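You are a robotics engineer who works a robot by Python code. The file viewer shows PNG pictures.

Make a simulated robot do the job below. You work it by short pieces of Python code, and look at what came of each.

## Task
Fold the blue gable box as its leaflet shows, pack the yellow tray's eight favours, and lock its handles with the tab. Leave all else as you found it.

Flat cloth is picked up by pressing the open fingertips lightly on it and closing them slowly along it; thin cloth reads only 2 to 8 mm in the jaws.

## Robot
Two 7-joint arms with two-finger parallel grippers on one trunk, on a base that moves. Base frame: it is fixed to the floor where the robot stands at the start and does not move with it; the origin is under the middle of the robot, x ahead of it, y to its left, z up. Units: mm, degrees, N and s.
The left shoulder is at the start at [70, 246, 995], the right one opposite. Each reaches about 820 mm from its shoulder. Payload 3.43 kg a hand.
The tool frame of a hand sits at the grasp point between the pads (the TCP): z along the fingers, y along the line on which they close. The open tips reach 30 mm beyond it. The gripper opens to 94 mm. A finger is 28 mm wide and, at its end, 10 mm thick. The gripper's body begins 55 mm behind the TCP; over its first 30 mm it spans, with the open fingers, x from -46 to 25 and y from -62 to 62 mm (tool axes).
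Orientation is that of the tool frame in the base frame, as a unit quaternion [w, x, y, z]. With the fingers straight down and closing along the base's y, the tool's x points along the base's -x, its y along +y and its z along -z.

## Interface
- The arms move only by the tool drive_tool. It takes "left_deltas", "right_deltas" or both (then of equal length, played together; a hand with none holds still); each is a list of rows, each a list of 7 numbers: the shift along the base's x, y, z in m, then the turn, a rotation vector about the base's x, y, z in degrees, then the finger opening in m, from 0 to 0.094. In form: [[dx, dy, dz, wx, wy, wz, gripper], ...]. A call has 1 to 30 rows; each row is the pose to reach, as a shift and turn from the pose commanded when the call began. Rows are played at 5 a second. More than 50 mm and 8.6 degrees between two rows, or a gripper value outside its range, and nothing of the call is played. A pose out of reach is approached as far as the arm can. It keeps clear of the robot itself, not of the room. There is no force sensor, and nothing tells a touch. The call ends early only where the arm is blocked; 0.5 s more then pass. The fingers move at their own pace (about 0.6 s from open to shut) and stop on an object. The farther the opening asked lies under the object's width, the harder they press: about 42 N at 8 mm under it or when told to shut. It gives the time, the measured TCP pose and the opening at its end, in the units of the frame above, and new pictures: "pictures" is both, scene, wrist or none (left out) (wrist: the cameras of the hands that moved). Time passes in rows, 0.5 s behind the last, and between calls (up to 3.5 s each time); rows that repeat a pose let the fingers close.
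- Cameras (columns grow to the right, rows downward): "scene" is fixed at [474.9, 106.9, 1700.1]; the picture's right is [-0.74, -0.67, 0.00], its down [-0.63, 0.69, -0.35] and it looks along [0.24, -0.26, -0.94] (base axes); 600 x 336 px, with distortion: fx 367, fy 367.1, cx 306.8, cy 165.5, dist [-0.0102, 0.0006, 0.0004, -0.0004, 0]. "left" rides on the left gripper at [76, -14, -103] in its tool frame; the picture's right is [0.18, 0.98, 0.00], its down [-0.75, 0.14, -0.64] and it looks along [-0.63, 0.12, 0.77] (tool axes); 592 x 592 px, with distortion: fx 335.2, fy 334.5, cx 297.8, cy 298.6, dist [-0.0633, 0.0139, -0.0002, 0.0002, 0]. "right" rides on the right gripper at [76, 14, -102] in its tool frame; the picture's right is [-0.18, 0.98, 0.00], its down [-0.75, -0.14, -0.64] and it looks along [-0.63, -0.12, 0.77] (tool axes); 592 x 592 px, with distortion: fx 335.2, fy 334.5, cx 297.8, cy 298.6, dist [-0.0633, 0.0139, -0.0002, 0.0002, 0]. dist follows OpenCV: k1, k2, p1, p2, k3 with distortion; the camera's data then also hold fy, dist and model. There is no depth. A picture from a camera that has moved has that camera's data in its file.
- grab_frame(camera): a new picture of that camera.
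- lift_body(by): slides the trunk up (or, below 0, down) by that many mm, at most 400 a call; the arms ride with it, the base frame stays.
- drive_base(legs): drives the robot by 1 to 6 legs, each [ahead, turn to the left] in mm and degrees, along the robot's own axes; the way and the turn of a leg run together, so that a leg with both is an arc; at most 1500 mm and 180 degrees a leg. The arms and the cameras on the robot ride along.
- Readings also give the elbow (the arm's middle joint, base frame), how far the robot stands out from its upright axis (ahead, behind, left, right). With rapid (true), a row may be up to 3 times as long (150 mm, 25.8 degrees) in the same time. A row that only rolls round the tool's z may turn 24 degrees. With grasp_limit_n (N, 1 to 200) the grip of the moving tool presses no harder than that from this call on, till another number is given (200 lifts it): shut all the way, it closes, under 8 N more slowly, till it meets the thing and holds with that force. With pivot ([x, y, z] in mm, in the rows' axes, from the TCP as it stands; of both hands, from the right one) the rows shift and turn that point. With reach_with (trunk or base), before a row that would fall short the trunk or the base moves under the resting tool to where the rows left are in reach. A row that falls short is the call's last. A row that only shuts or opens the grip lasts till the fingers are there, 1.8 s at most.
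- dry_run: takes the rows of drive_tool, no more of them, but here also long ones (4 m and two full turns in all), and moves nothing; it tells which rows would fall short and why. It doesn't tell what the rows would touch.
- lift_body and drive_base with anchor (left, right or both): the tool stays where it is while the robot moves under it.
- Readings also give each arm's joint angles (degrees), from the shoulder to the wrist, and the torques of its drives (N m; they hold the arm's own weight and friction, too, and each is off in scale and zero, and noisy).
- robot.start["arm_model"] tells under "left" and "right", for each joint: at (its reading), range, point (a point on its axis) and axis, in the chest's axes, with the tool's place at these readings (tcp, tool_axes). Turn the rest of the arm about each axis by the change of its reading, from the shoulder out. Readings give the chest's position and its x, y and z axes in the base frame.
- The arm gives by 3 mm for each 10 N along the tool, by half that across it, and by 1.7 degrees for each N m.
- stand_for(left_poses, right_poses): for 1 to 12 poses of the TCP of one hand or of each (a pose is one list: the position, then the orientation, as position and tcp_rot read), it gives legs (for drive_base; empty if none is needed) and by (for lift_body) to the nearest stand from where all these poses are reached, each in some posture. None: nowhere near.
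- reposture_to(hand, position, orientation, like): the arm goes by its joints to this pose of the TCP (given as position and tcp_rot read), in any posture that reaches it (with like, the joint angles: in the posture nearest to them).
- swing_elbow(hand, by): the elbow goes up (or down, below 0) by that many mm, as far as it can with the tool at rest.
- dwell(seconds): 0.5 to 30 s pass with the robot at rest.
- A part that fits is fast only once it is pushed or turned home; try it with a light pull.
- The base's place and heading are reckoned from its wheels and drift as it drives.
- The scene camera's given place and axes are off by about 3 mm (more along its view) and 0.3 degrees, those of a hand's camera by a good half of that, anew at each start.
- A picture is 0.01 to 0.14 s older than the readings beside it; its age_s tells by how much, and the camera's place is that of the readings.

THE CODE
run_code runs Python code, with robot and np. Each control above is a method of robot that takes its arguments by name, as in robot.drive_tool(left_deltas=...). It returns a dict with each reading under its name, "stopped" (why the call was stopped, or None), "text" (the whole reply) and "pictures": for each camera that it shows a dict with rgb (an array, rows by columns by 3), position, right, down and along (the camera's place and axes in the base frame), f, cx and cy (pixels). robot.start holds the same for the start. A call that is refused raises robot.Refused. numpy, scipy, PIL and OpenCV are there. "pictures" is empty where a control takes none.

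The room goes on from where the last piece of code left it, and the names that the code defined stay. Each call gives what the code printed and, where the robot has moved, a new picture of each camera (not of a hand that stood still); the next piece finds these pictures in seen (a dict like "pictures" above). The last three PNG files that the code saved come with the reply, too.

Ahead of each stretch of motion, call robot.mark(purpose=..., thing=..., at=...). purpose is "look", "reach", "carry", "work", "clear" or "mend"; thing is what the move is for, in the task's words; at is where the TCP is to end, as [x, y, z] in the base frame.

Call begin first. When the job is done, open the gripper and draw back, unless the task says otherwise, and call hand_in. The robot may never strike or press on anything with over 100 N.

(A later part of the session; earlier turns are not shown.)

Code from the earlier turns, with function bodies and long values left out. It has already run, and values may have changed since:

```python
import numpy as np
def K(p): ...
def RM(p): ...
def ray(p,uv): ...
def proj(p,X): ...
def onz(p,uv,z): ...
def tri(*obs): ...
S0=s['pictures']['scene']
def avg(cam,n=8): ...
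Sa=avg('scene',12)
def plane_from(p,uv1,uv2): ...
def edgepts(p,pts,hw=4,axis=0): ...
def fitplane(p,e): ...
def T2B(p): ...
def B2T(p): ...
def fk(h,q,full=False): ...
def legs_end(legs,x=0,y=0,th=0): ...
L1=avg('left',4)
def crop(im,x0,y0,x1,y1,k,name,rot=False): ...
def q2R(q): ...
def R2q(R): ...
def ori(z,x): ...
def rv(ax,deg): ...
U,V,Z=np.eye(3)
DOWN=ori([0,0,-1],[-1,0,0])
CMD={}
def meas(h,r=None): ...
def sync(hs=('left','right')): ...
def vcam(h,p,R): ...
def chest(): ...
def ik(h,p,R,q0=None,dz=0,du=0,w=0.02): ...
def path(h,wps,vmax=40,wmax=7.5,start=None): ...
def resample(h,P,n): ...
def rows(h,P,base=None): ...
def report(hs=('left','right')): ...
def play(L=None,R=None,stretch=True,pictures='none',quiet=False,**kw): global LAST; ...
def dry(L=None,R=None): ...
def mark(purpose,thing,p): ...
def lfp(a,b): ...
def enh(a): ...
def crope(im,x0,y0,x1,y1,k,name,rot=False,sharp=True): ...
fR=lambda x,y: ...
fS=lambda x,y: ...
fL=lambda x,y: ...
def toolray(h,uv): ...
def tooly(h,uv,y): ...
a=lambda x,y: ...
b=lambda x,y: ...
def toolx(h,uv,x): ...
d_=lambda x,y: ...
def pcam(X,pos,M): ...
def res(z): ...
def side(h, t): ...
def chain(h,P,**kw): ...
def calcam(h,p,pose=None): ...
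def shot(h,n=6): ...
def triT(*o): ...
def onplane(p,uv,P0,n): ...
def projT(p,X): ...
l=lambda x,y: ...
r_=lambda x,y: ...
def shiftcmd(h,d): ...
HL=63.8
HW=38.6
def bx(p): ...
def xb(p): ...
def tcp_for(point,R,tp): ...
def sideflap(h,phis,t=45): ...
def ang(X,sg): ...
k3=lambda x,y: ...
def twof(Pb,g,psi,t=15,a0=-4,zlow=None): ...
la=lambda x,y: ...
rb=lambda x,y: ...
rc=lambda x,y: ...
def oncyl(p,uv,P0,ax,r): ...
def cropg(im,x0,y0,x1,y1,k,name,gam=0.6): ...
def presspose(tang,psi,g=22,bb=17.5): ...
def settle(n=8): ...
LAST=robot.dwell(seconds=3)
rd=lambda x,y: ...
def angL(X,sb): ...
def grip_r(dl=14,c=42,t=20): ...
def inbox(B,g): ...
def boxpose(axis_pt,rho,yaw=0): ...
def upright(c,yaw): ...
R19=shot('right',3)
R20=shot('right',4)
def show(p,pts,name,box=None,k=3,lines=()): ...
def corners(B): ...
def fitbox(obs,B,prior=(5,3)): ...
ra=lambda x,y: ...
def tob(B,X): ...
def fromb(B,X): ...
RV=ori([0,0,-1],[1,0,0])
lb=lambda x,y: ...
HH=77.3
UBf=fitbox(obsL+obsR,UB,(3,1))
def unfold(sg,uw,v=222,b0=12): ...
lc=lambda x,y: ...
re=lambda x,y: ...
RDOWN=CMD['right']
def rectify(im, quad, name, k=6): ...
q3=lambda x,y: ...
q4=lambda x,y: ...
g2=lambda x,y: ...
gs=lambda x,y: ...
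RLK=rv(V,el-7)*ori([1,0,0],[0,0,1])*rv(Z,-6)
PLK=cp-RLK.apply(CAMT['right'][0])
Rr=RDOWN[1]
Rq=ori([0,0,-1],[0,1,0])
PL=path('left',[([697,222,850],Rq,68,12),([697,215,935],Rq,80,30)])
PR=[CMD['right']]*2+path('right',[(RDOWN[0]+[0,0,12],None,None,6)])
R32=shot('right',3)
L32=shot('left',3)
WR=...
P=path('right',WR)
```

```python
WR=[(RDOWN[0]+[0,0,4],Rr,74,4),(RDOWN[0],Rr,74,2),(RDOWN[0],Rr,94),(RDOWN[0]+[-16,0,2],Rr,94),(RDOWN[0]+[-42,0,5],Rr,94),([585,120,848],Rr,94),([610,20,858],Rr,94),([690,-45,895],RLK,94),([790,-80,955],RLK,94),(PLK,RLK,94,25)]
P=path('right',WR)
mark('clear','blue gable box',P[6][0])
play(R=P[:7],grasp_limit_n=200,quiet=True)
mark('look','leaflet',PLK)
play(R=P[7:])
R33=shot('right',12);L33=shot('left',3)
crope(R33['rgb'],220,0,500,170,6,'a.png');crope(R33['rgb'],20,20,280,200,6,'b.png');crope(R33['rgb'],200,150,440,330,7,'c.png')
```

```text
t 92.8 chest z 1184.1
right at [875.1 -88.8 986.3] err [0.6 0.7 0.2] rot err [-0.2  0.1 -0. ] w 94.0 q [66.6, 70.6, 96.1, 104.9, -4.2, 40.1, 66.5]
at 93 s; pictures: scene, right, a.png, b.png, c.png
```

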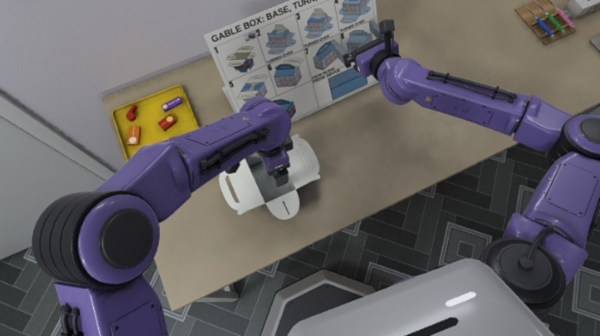

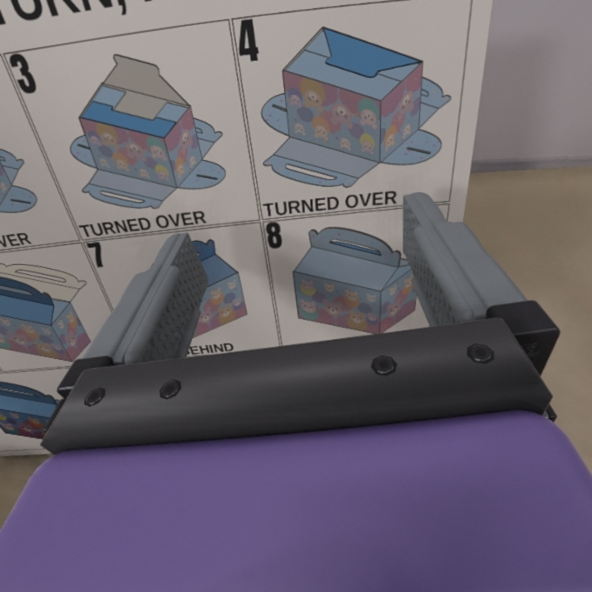

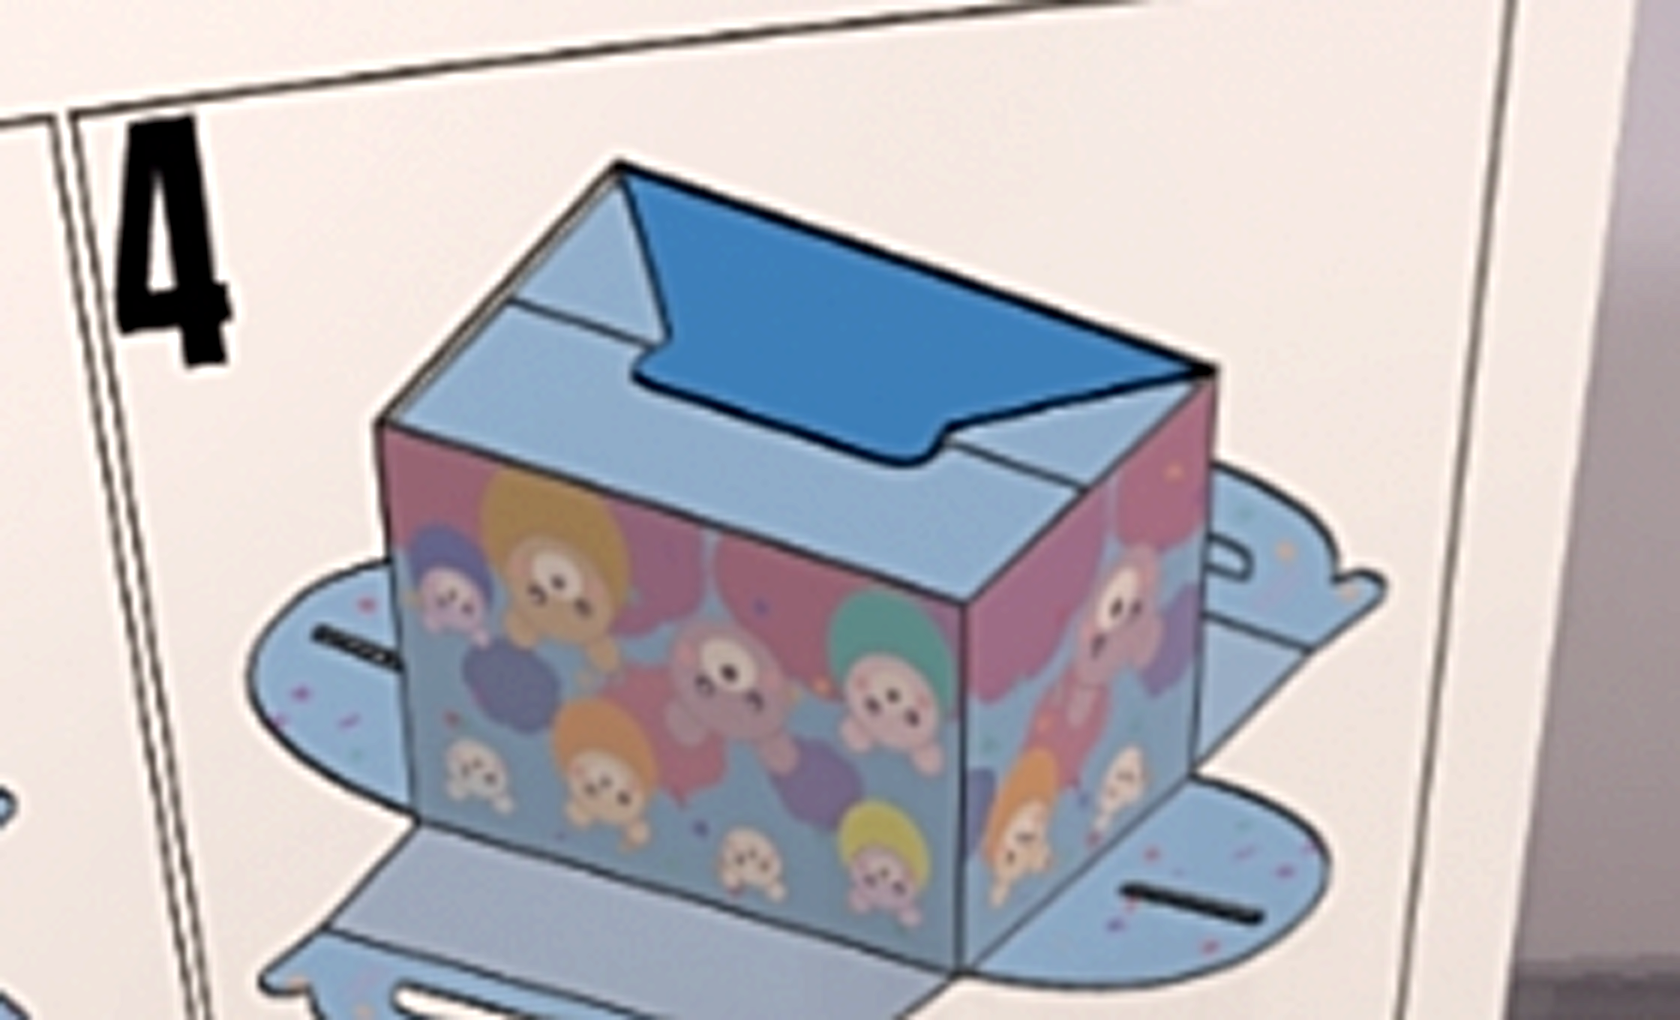

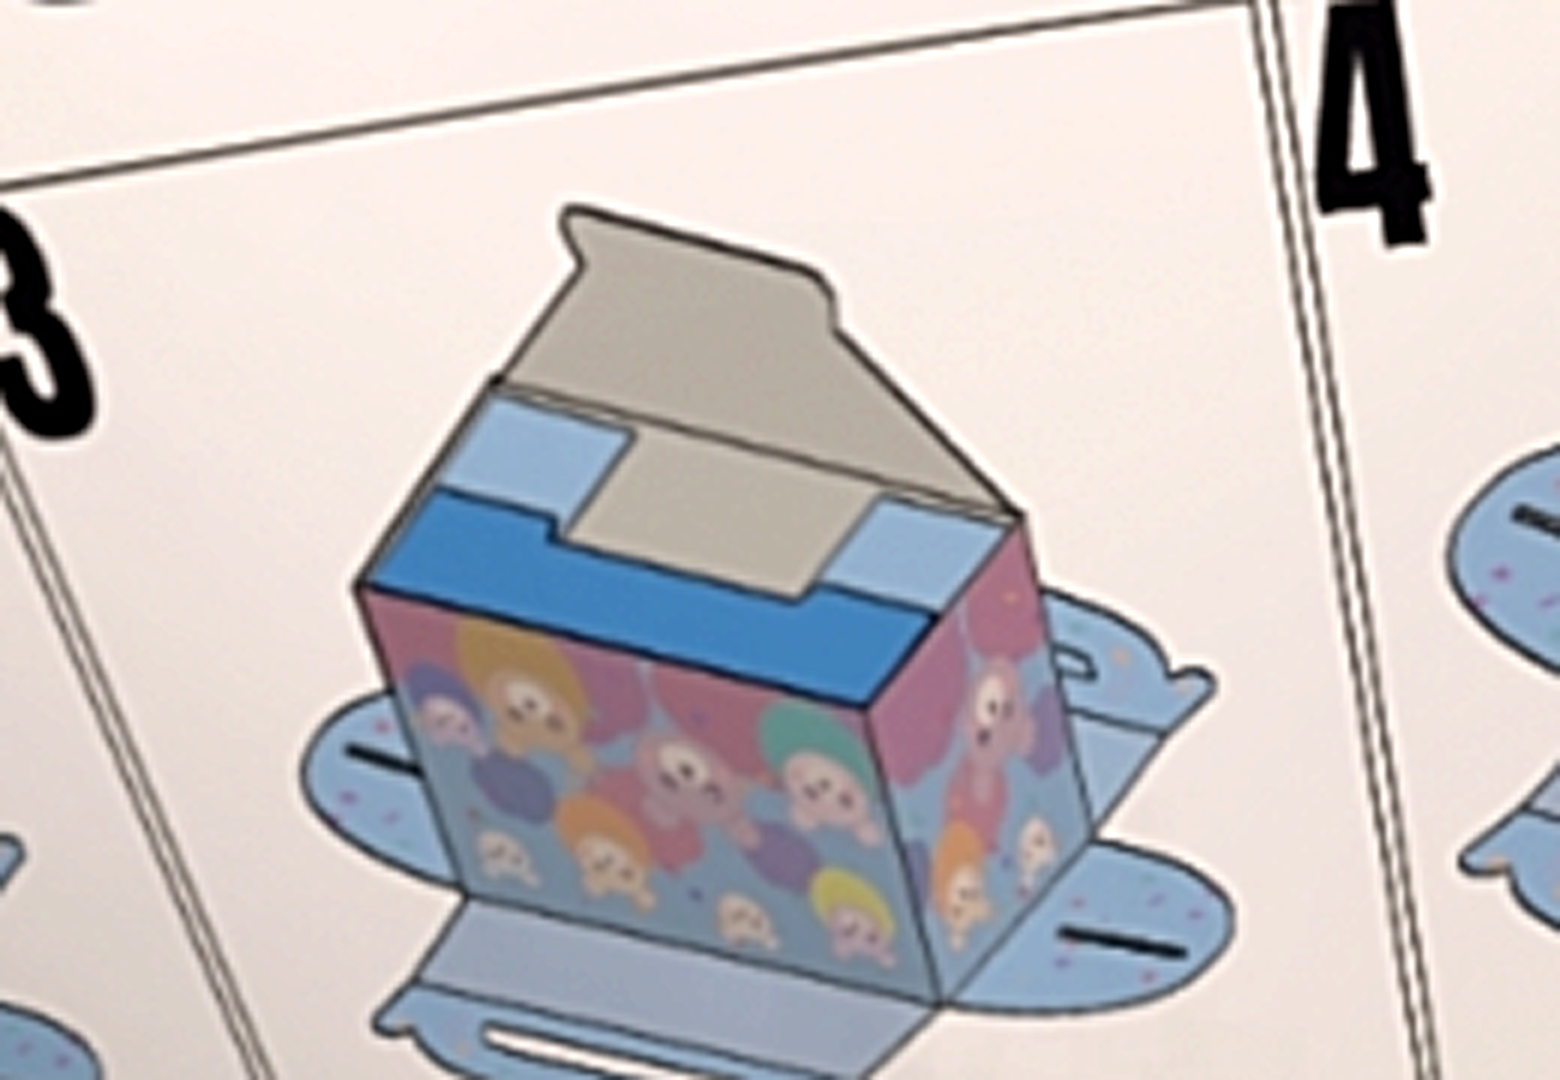

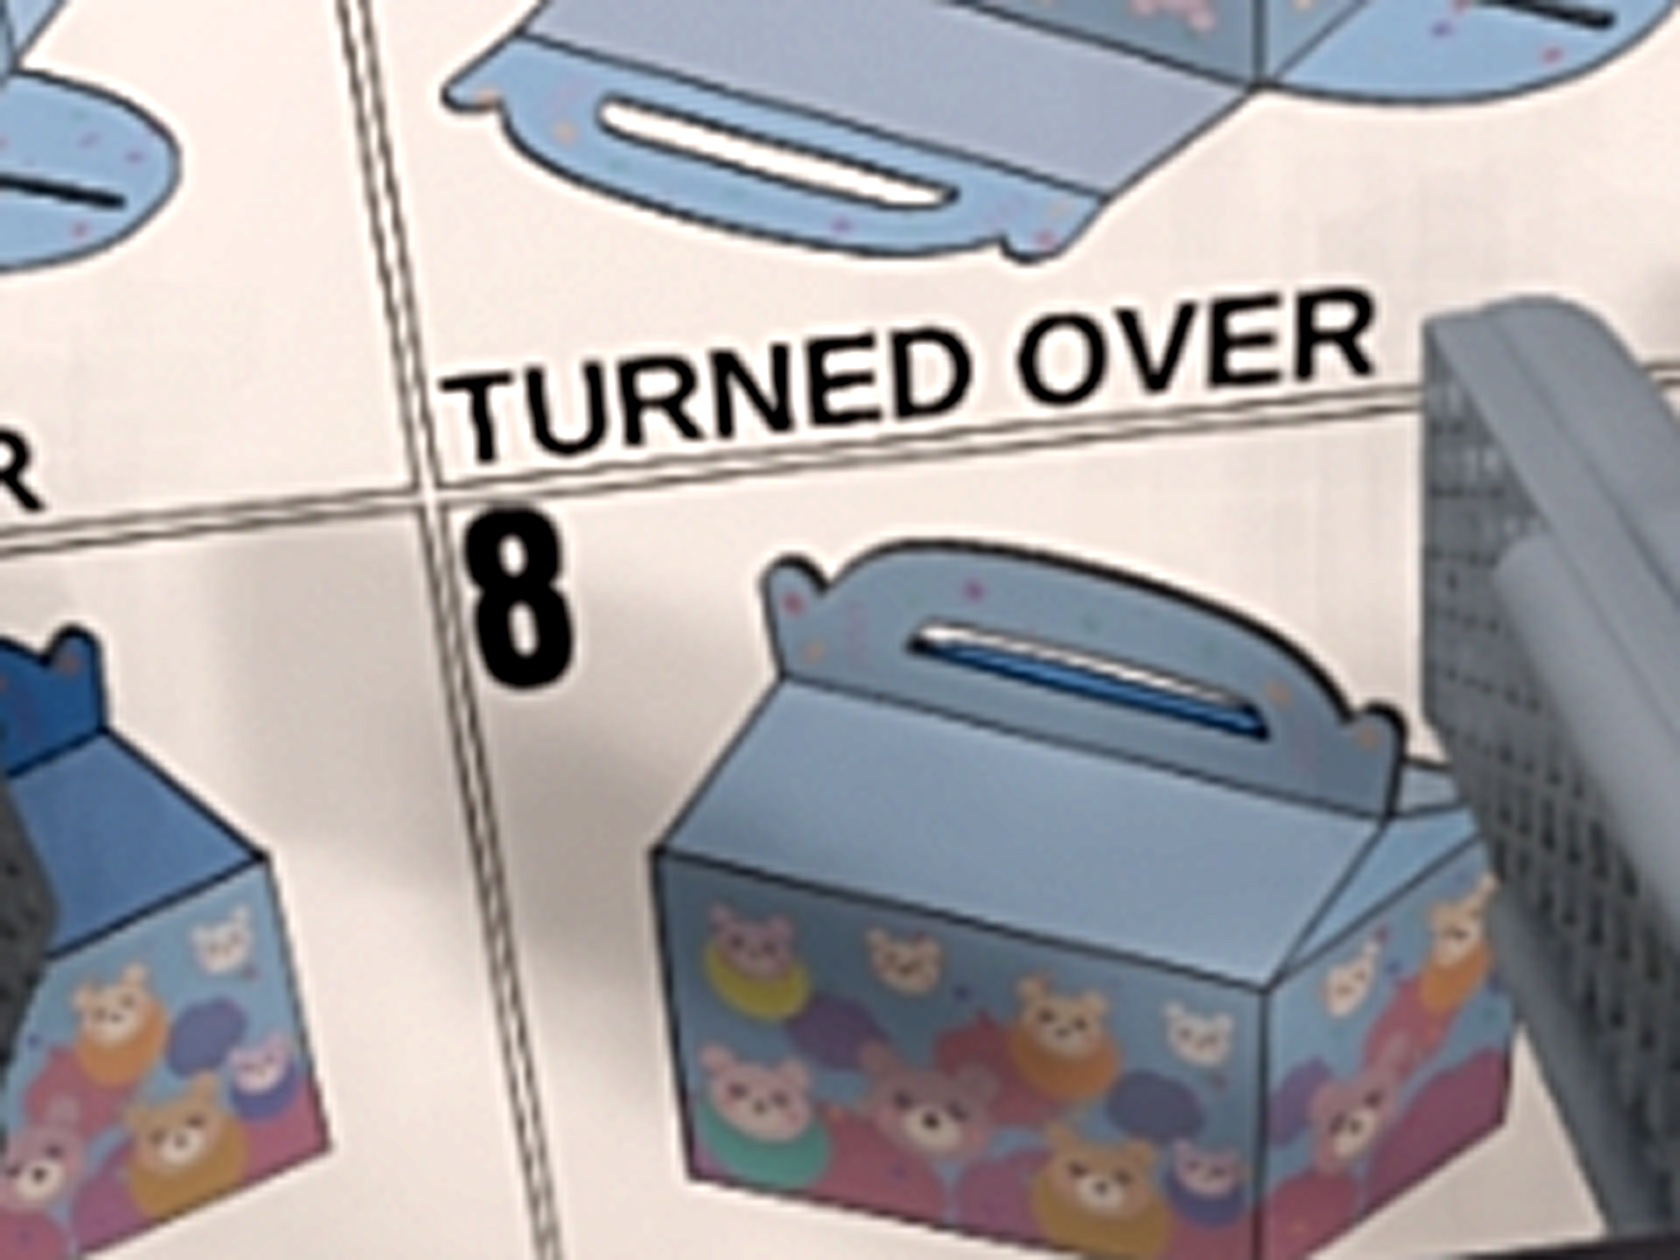

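```python
L34=shot('left',4)
show(L34,corners(UBf),'a.png',(100,50,500,350),3.5)
crope(R20['rgb'],370,30,592,180,7,'b.png')
crope(R19['rgb'],380,30,592,170,7,'c.png')
```

```text
at 93 s; pictures: a.png, b.png, c.png
```

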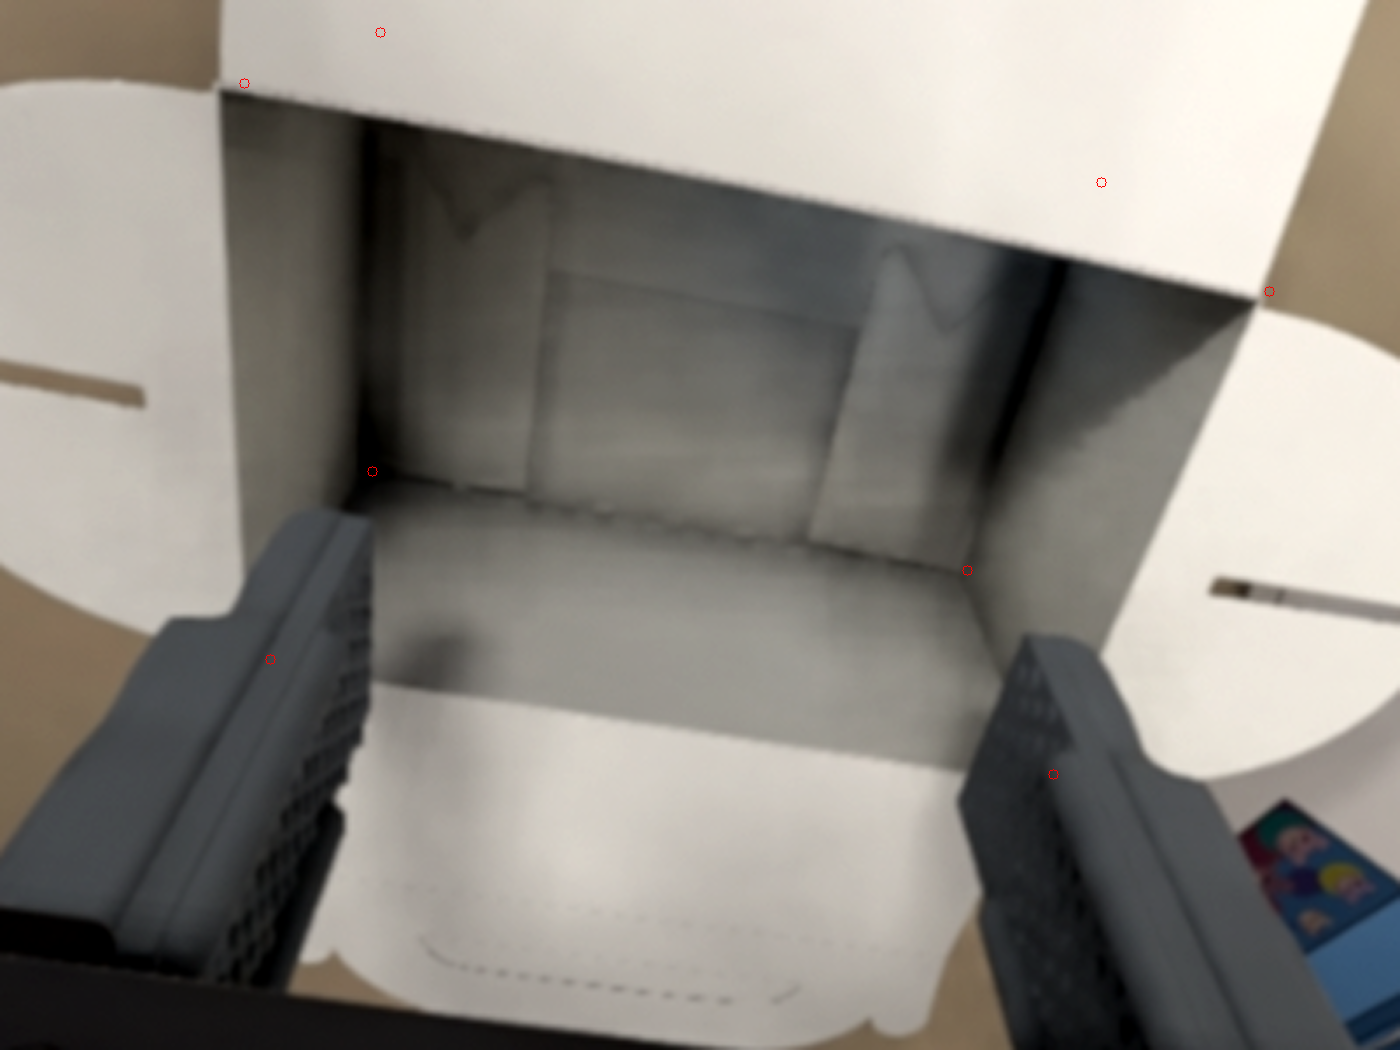

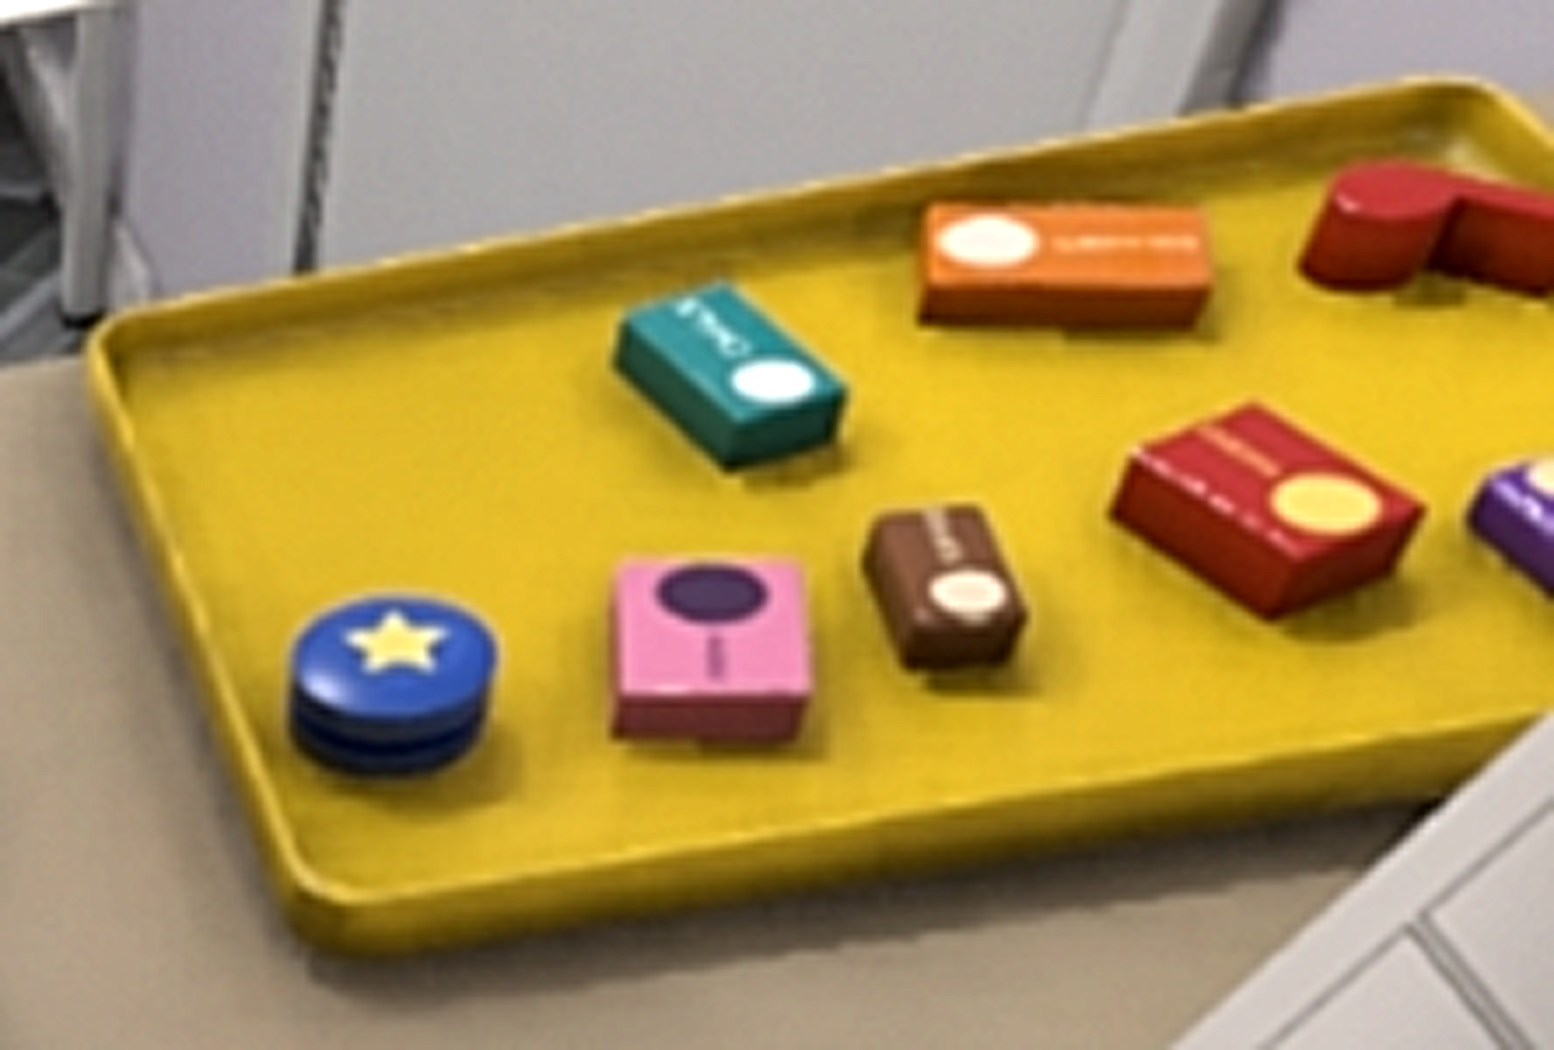

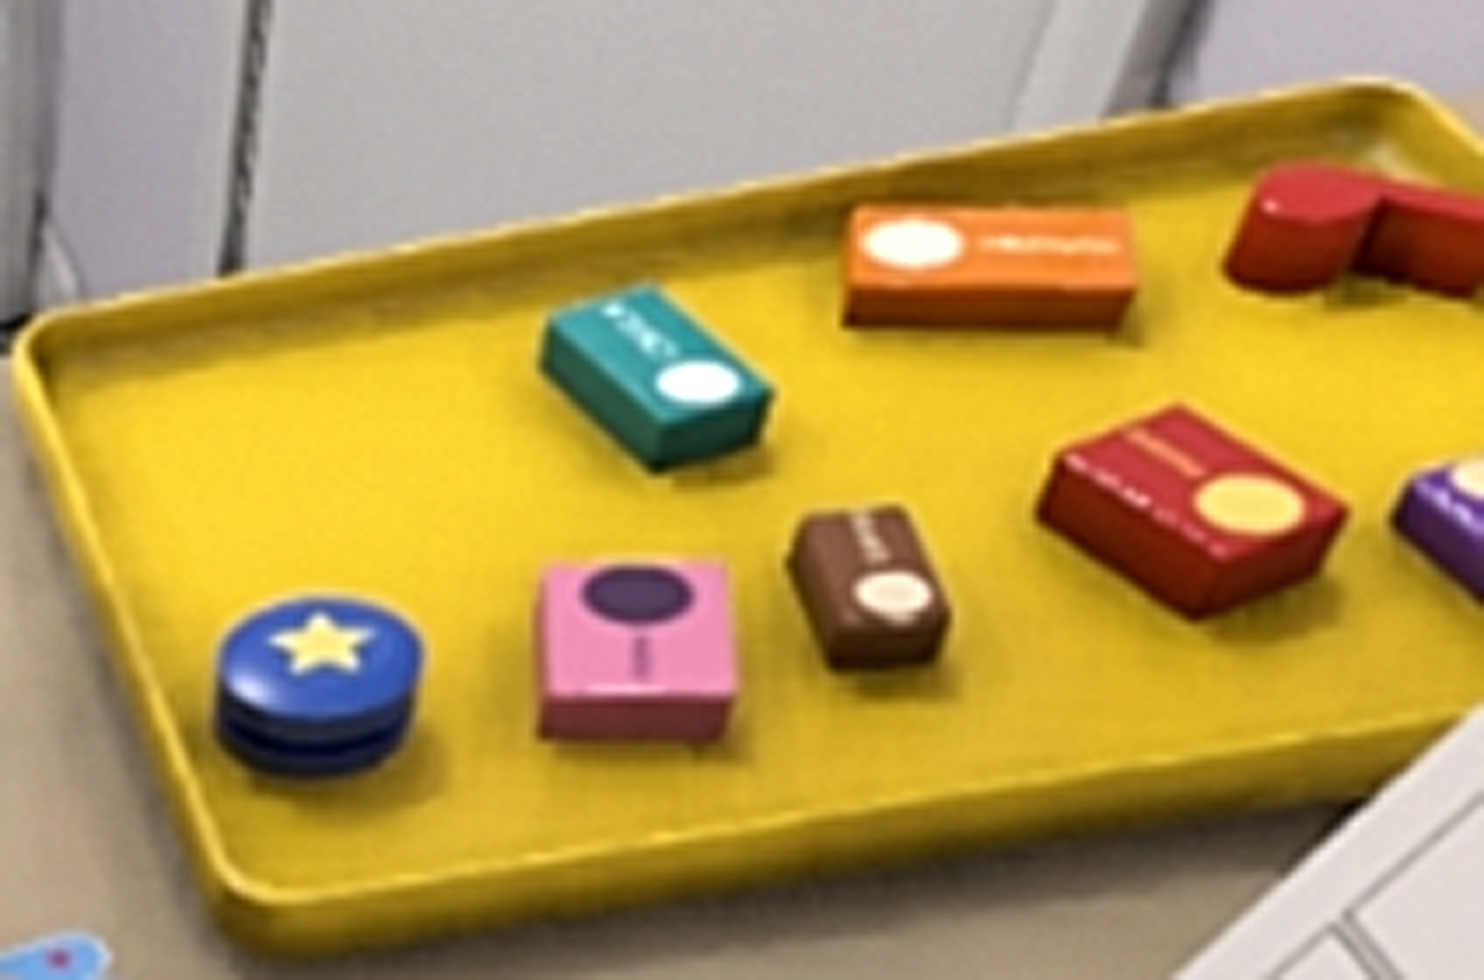

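```python
f19=lambda x,y:(380+x/7-.5,30+y/7-.5);f1=lambda x,y:(x/3-.5,y/3-.5);fs_=lambda x,y:(100+x/8-.5,70+y/8-.5)
for n,a_,b_ in (('blue star',(320,645),(531,528)),('teal dot',(698,382),(728,790)),('red dot',(1249,504),(549,910)),('orange dot',(913,243),(812,911))):
    print(n,triT((R19,f19(*a_)),(L1,f1(*b_))))
for n,a_,b_ in (('blue star',(320,645),(717,802)),('teal dot',(698,382),(426,655)),('red dot',(1249,504),(558,393)),('orange dot',(913,243),(261,560)),('pink dot',(637,594),(638,663)),('brown dot',(891,594),(636,546)),('whistle',(1315,190),(243,370))):
    print('S',n,triT((R19,f19(*a_)),(Sa,fs_(*b_))))
def rect(p,pts,z):
    P=np.array([onplane(p,u,[0,0,z],Z) for u in pts]);c=P.mean(0);e1=(P[1]-P[0]+P[2]-P[3])/2;e2=(P[3]-P[0]+P[2]-P[1])/2
    if np.linalg.norm(e1)<np.linalg.norm(e2): e1,e2=e2,e1
    return c,round(np.linalg.norm(e1),1),round(np.linalg.norm(e2),1),round(np.degrees(np.arctan2(e1[1],e1[0]))%180,1)
print('pink',rect(R19,[f19(*u) for u in ((543,563),(727,560),(738,693),(538,693))],815))
print('teal',rect(R19,[f19(*u) for u in ((547,317),(650,285),(773,395),(657,430))],815))
print('red',rect(R19,[f19(*u) for u in ((1057,452),(1180,403),(1348,512),(1218,562))],818))
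print('orange',rect(R19,[f19(*u) for u in ((853,205),(1128,208),(1138,287),(848,285))],815))
print('base height',[onplane(Sa,(437,299),[0,0,z],Z) for z in (200,300,350)])
print(tri((S0,(437,299)),(S0,(383,300)))[1],[onz(S0,(437.5,299),z) for z in (100,200,300)],[onz(S0,(394,313),z) for z in (200,300,350)])
```

```text
blue star (array([808.5, 407.1, 821.7]), [0.9, 0.9])
teal dot (array([899.4, 476.1, 817.5]), [1.0, 1.0])
red dot (array([970.8, 407.6, 820.2]), [0.9, 0.9])
orange dot (array([955.8, 515.4, 815.5]), [0.7, 0.7])
S blue star (array([811. , 405.9, 823.9]), [4.1, 4.1])
S teal dot (array([902.4, 475.3, 819.1]), [4.4, 4.4])
S red dot (array([973.6, 406.5, 821.5]), [4.2, 4.2])
S orange dot (array([959.6, 514.8, 817.1]), [4.8, 4.8])
S pink dot (array([870.7, 414.2, 817.8]), [4.0, 4.0])
S brown dot (array([910.4, 401.3, 818.6]), [3.9, 3.9])
S whistle (array([1027.6,  499.1,  822.6]), [4.2, 4.2])
pink (array([864.7, 407. , 815. ]), np.float64(39.3), np.float64(32.3), np.float64(72.7))
teal (array([895.9, 491. , 815. ]), np.float64(46.1), np.float64(23.6), np.float64(99.4))
red (array([967.1, 418.7, 818. ]), np.float64(40.6), np.float64(27.2), np.float64(106.3))
orange (array([968.2, 509.9, 815. ]), np.float64(51.3), np.float64(30.6), np.float64(159.7))
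base height [array([ 192.3, -180.9,  200. ]), array([ 206.2, -150.5,  300. ]), array([ 213.2, -135.3,  350. ])]
[0.0, 0.0] [array([  86. , -263.6,  100. ]), array([ 110.3, -240.5,  200. ]), array([ 134.6, -217.3,  300. ])] [array([203.7, -87.9, 200. ]), array([221.8, -74.9, 300. ]), array([230.8, -68.4, 350. ])]
at 93 s; pictures: none, as the robot has not moved
```

```python
def down(yaw,tilt=0,tdir=0):
    """fingers down; yaw 0 = closing along v, camera toward the robot; tilt leans the fingertips toward heading tdir"""
    return rv(rv(Z,tdir).apply([0,-1,0]),tilt)*rv(Z,yaw)*DOWN
q0=[140,10,10,90,20,-50,20]
for dz in (0,-60,-100):
    print('dz',dz)
    for n,p,yaw,t in (('whistle',[1035,492,838],-25,0),('whistle',[1035,492,838],-25,12),('whistle',[1035,492,838],-25,20),('purple',[1016,385,838],-85,0),('purple',[1016,385,838],-85,12),('orange',[968,510,838],-20,0),('red',[967,419,838],-74,0),('box',[697,228,850],-90,0),('box',[697,228,850],0,0),('box',[697,228,850],90,0)):
        q,e=ik('left',p,down(yaw,t),q0,dz=dz,du=105);print(n,yaw,t,q,round(e,1))
```

```text
dz 0
whistle -25 0 [ 81.6  -0.1   8.1  11.   14.1 -79.4  -0.7] 14.6
whistle -25 12 [ 94.4   1.    5.8  36.8   6.3 -53.4  -7.2] 0.0
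whistle -25 20 [100.9   1.4   5.   51.3  -0.6 -34.6 -10.1] 0.0
purple -85 0 [ 80.9  -8.1  25.2  11.2  -4.5 -81.5 -48.2] 9.4
purple -85 12 [ 96.6  -6.5  13.8  41.9  -7.1 -51.7 -51.1] 0.0
orange -20 0 [103.3   4.1   5.8  54.    6.8 -58.1  -1.4] 0.0
red -74 0 [101.3  -1.2  15.4  51.4  -2.8 -60.6 -41.3] 0.0
box -90 0 [130.  -23.   34.2 105.7 -24.4 -28.9 -14.7] 0.0
box 0 0 [130.  -23.   34.1 105.7 -24.3 -28.9  75.2] 0.1
box 90 0 [130.  -23.   34.2 105.8 -24.3 -28.9 165.2] 0.1
dz -60
whistle -25 0 [ 87.1  -0.1   8.4  11.1  17.4 -88.7   2.9] 6.4
whistle -25 12 [104.8   1.8   6.4  45.9   5.7 -55.2  -5.8] 0.0
whistle -25 20 [110.4   2.1   5.5  58.3  -0.6 -37.7  -8.7] 0.0
purple -85 0 [ 87.5  -9.5  11.8  12.1  13.9 -89.8 -46.3] 1.2
purple -85 12 [106.2  -4.6  16.4  49.9  -7.8 -54.4 -49. ] 0.0
orange -20 0 [112.4   4.8   6.1  60.1   7.3 -61.7   0.3] 0.0
red -74 0 [110.2   0.5  17.1  57.8  -2.5 -64.3 -39.1] 0.0
box -90 0 [138.7 -17.2  39.3 109.8 -19.  -36.1 -15.7] 0.0
box 0 0 [143.6 -23.   36.7 109.8  -3.7 -33.5  61.4] 0.0
box 90 0 [143.6 -23.   36.7 109.8  -3.6 -33.4 151.4] 0.1
dz -100
whistle -25 0 [ 90.9   0.1   9.8  11.4  18.4 -94.4   5.3] 3.2
whistle -25 12 [110.3   2.3   6.9  49.    6.2 -58.   -4.6] 0.0
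whistle -25 20 [115.8   2.5   5.8  61.    0.  -40.9  -7.6] 0.0
purple -85 0 [ 96.7  -8.   14.6  22.6  12.  -88.8 -45.4] 0.1
purple -85 12 [111.5  -3.7  17.7  52.8  -7.1 -57.6 -47.9] 0.0
orange -20 0 [117.6   5.1   6.4  62.5   8.1 -65.4   1.7] 0.0
red -74 0 [115.3   1.3  18.1  60.2  -1.4 -67.9 -37.6] 0.0
box -90 0 [143.4 -12.8  42.4 111.3 -16.4 -42.1 -14.9] 0.0
box 0 0 [152.4 -23.   37.7 111.3   9.  -38.7  54.1] 0.0
box 90 0 [152.4 -23.   37.7 111.4   9.  -38.7 144. ] 0.1
at 93 s; pictures: none, as the robot has not moved
```

```python
UBn=fitbox([(L34,[HW,-HL,-HH],lb(219,88+175)),(L34,[HW,HL,-HH],lb(1258,302+175)),(L34,[-HW,HL,0],lb(965,573+175))],UBf,(3,0.7))
print(UBn[0])
RPK=rv(Z,-25)*side('right',60)
PR=path('right',[([790,-80,975],RLK,94,30),([640,20,950],RPK,0)])
PL=path('left',[([710,300,965],Rq,70),([740,425,975],Rq,60)])
dry(R=PR)
mark('reach','favours',[845,425,975])
play(L=PL,R=PR)
LAST=robot.drive_base(legs=[[105,0]],anchor='right');print(LAST['text'])
print(B2T(LAST['left_position']),B2T(LAST['right_position']))
```

```text
shift [-1.4 -0.2  1.7] rot [ 0.5 -0.7 -0. ] res [ 0.3  0.2  0.3 -0.5 -0.8  0.3]
[697.3 228.5 802. ]
right 12 every row is in reach
t 96.4 chest z 1185.9
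left at [740.5 424.8 975.2] err [ 0.5 -0.2  0.2] rot err [-0.2  0.3 -0.2] w 59.9 q [133.4, 20.2, 29.3, 100.3, -29.7, -60.1, -33.0]
right at [638.7  21.2 949.5] err [-1.3  1.2 -0.5] rot err [ 0.1 -0.1  0.1] w 0.1 q [0.8, 100.1, 147.8, 126.9, -9.0, -27.9, 87.5]
time_s: 99.3
left_position: [942.6, 81.6, 975.5]
left_tcp_rot: [0.0, 0.829, 0.56, -0.002]
left_width: 59.9
left_joint angles: [133.4, 20.2, 29.4, 100.3, -29.7, -60.1, -33.0]
left_joint torques: [15.99, -0.6, 5.05, -3.7, -0.24, -0.01, 0.06]
left_elbow: [801.2, 318.0, 1357.8]
right_position: [602.3, -218.3, 949.6]
right_tcp_rot: [-0.185, 0.804, 0.319, 0.466]
right_width: 0.1
right_joint angles: [25.7, 115.7, 109.7, 143.1, 12.3, -27.2, 55.9]
right_joint torques: [3.3, 13.13, 4.99, 2.31, 0.24, -0.4, 0.08]
right_elbow: [251.2, -378.8, 1282.6]
trunk travel left (down, up): [-767.0, 73.0]
robot x, y, heading: [410.8, 110.6, -22.0]
stands out: [568.0, 272.0, 405.0, 590.0]
chest position: [409.2, 115.7, 1186.5]
chest axes: [[0.9288, -0.3707, 0.0004], [0.3707, 0.9288, 0.0001], [-0.0004, 0.0001, 1.0]]
[845.6 424.3 975.5] [640.3  19.9 949.6]
at 99 s; pictures: scene, right, left
```

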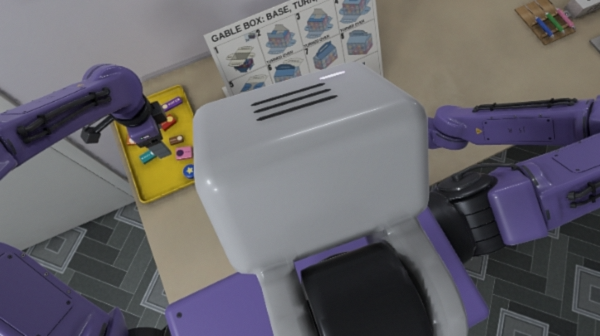

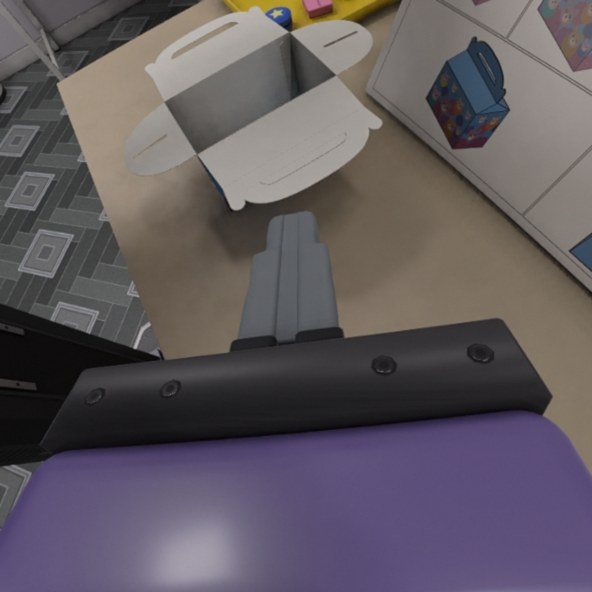

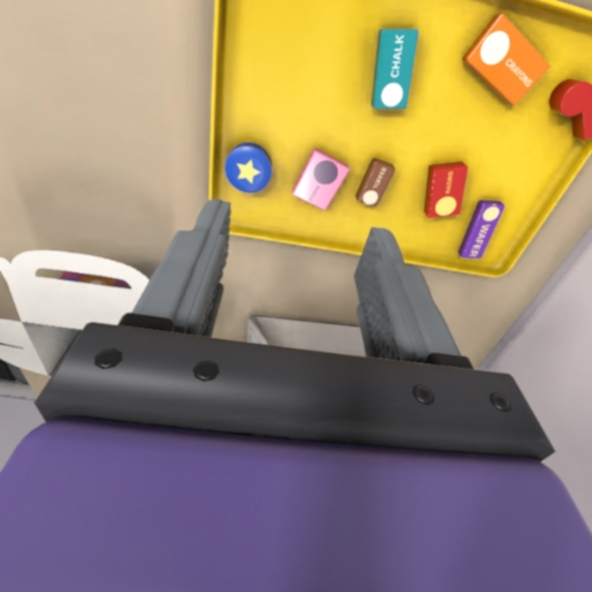

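```python
CMD['left']=(np.array([845.3,424.6,975.3]),CMD['left'][1],60);CMD['right']=(np.array([640.1,20.0,949.8]),CMD['right'][1],0)
L35=shot('left',8);R35=shot('right',6)
crope(L35['rgb'],210,120,410,220,8,'a.png');crope(L35['rgb'],360,0,592,270,5,'b.png');crope(R35['rgb'],110,0,400,220,5,'c.png')
```

```text
at 99 s; pictures: a.png, b.png, c.png
```

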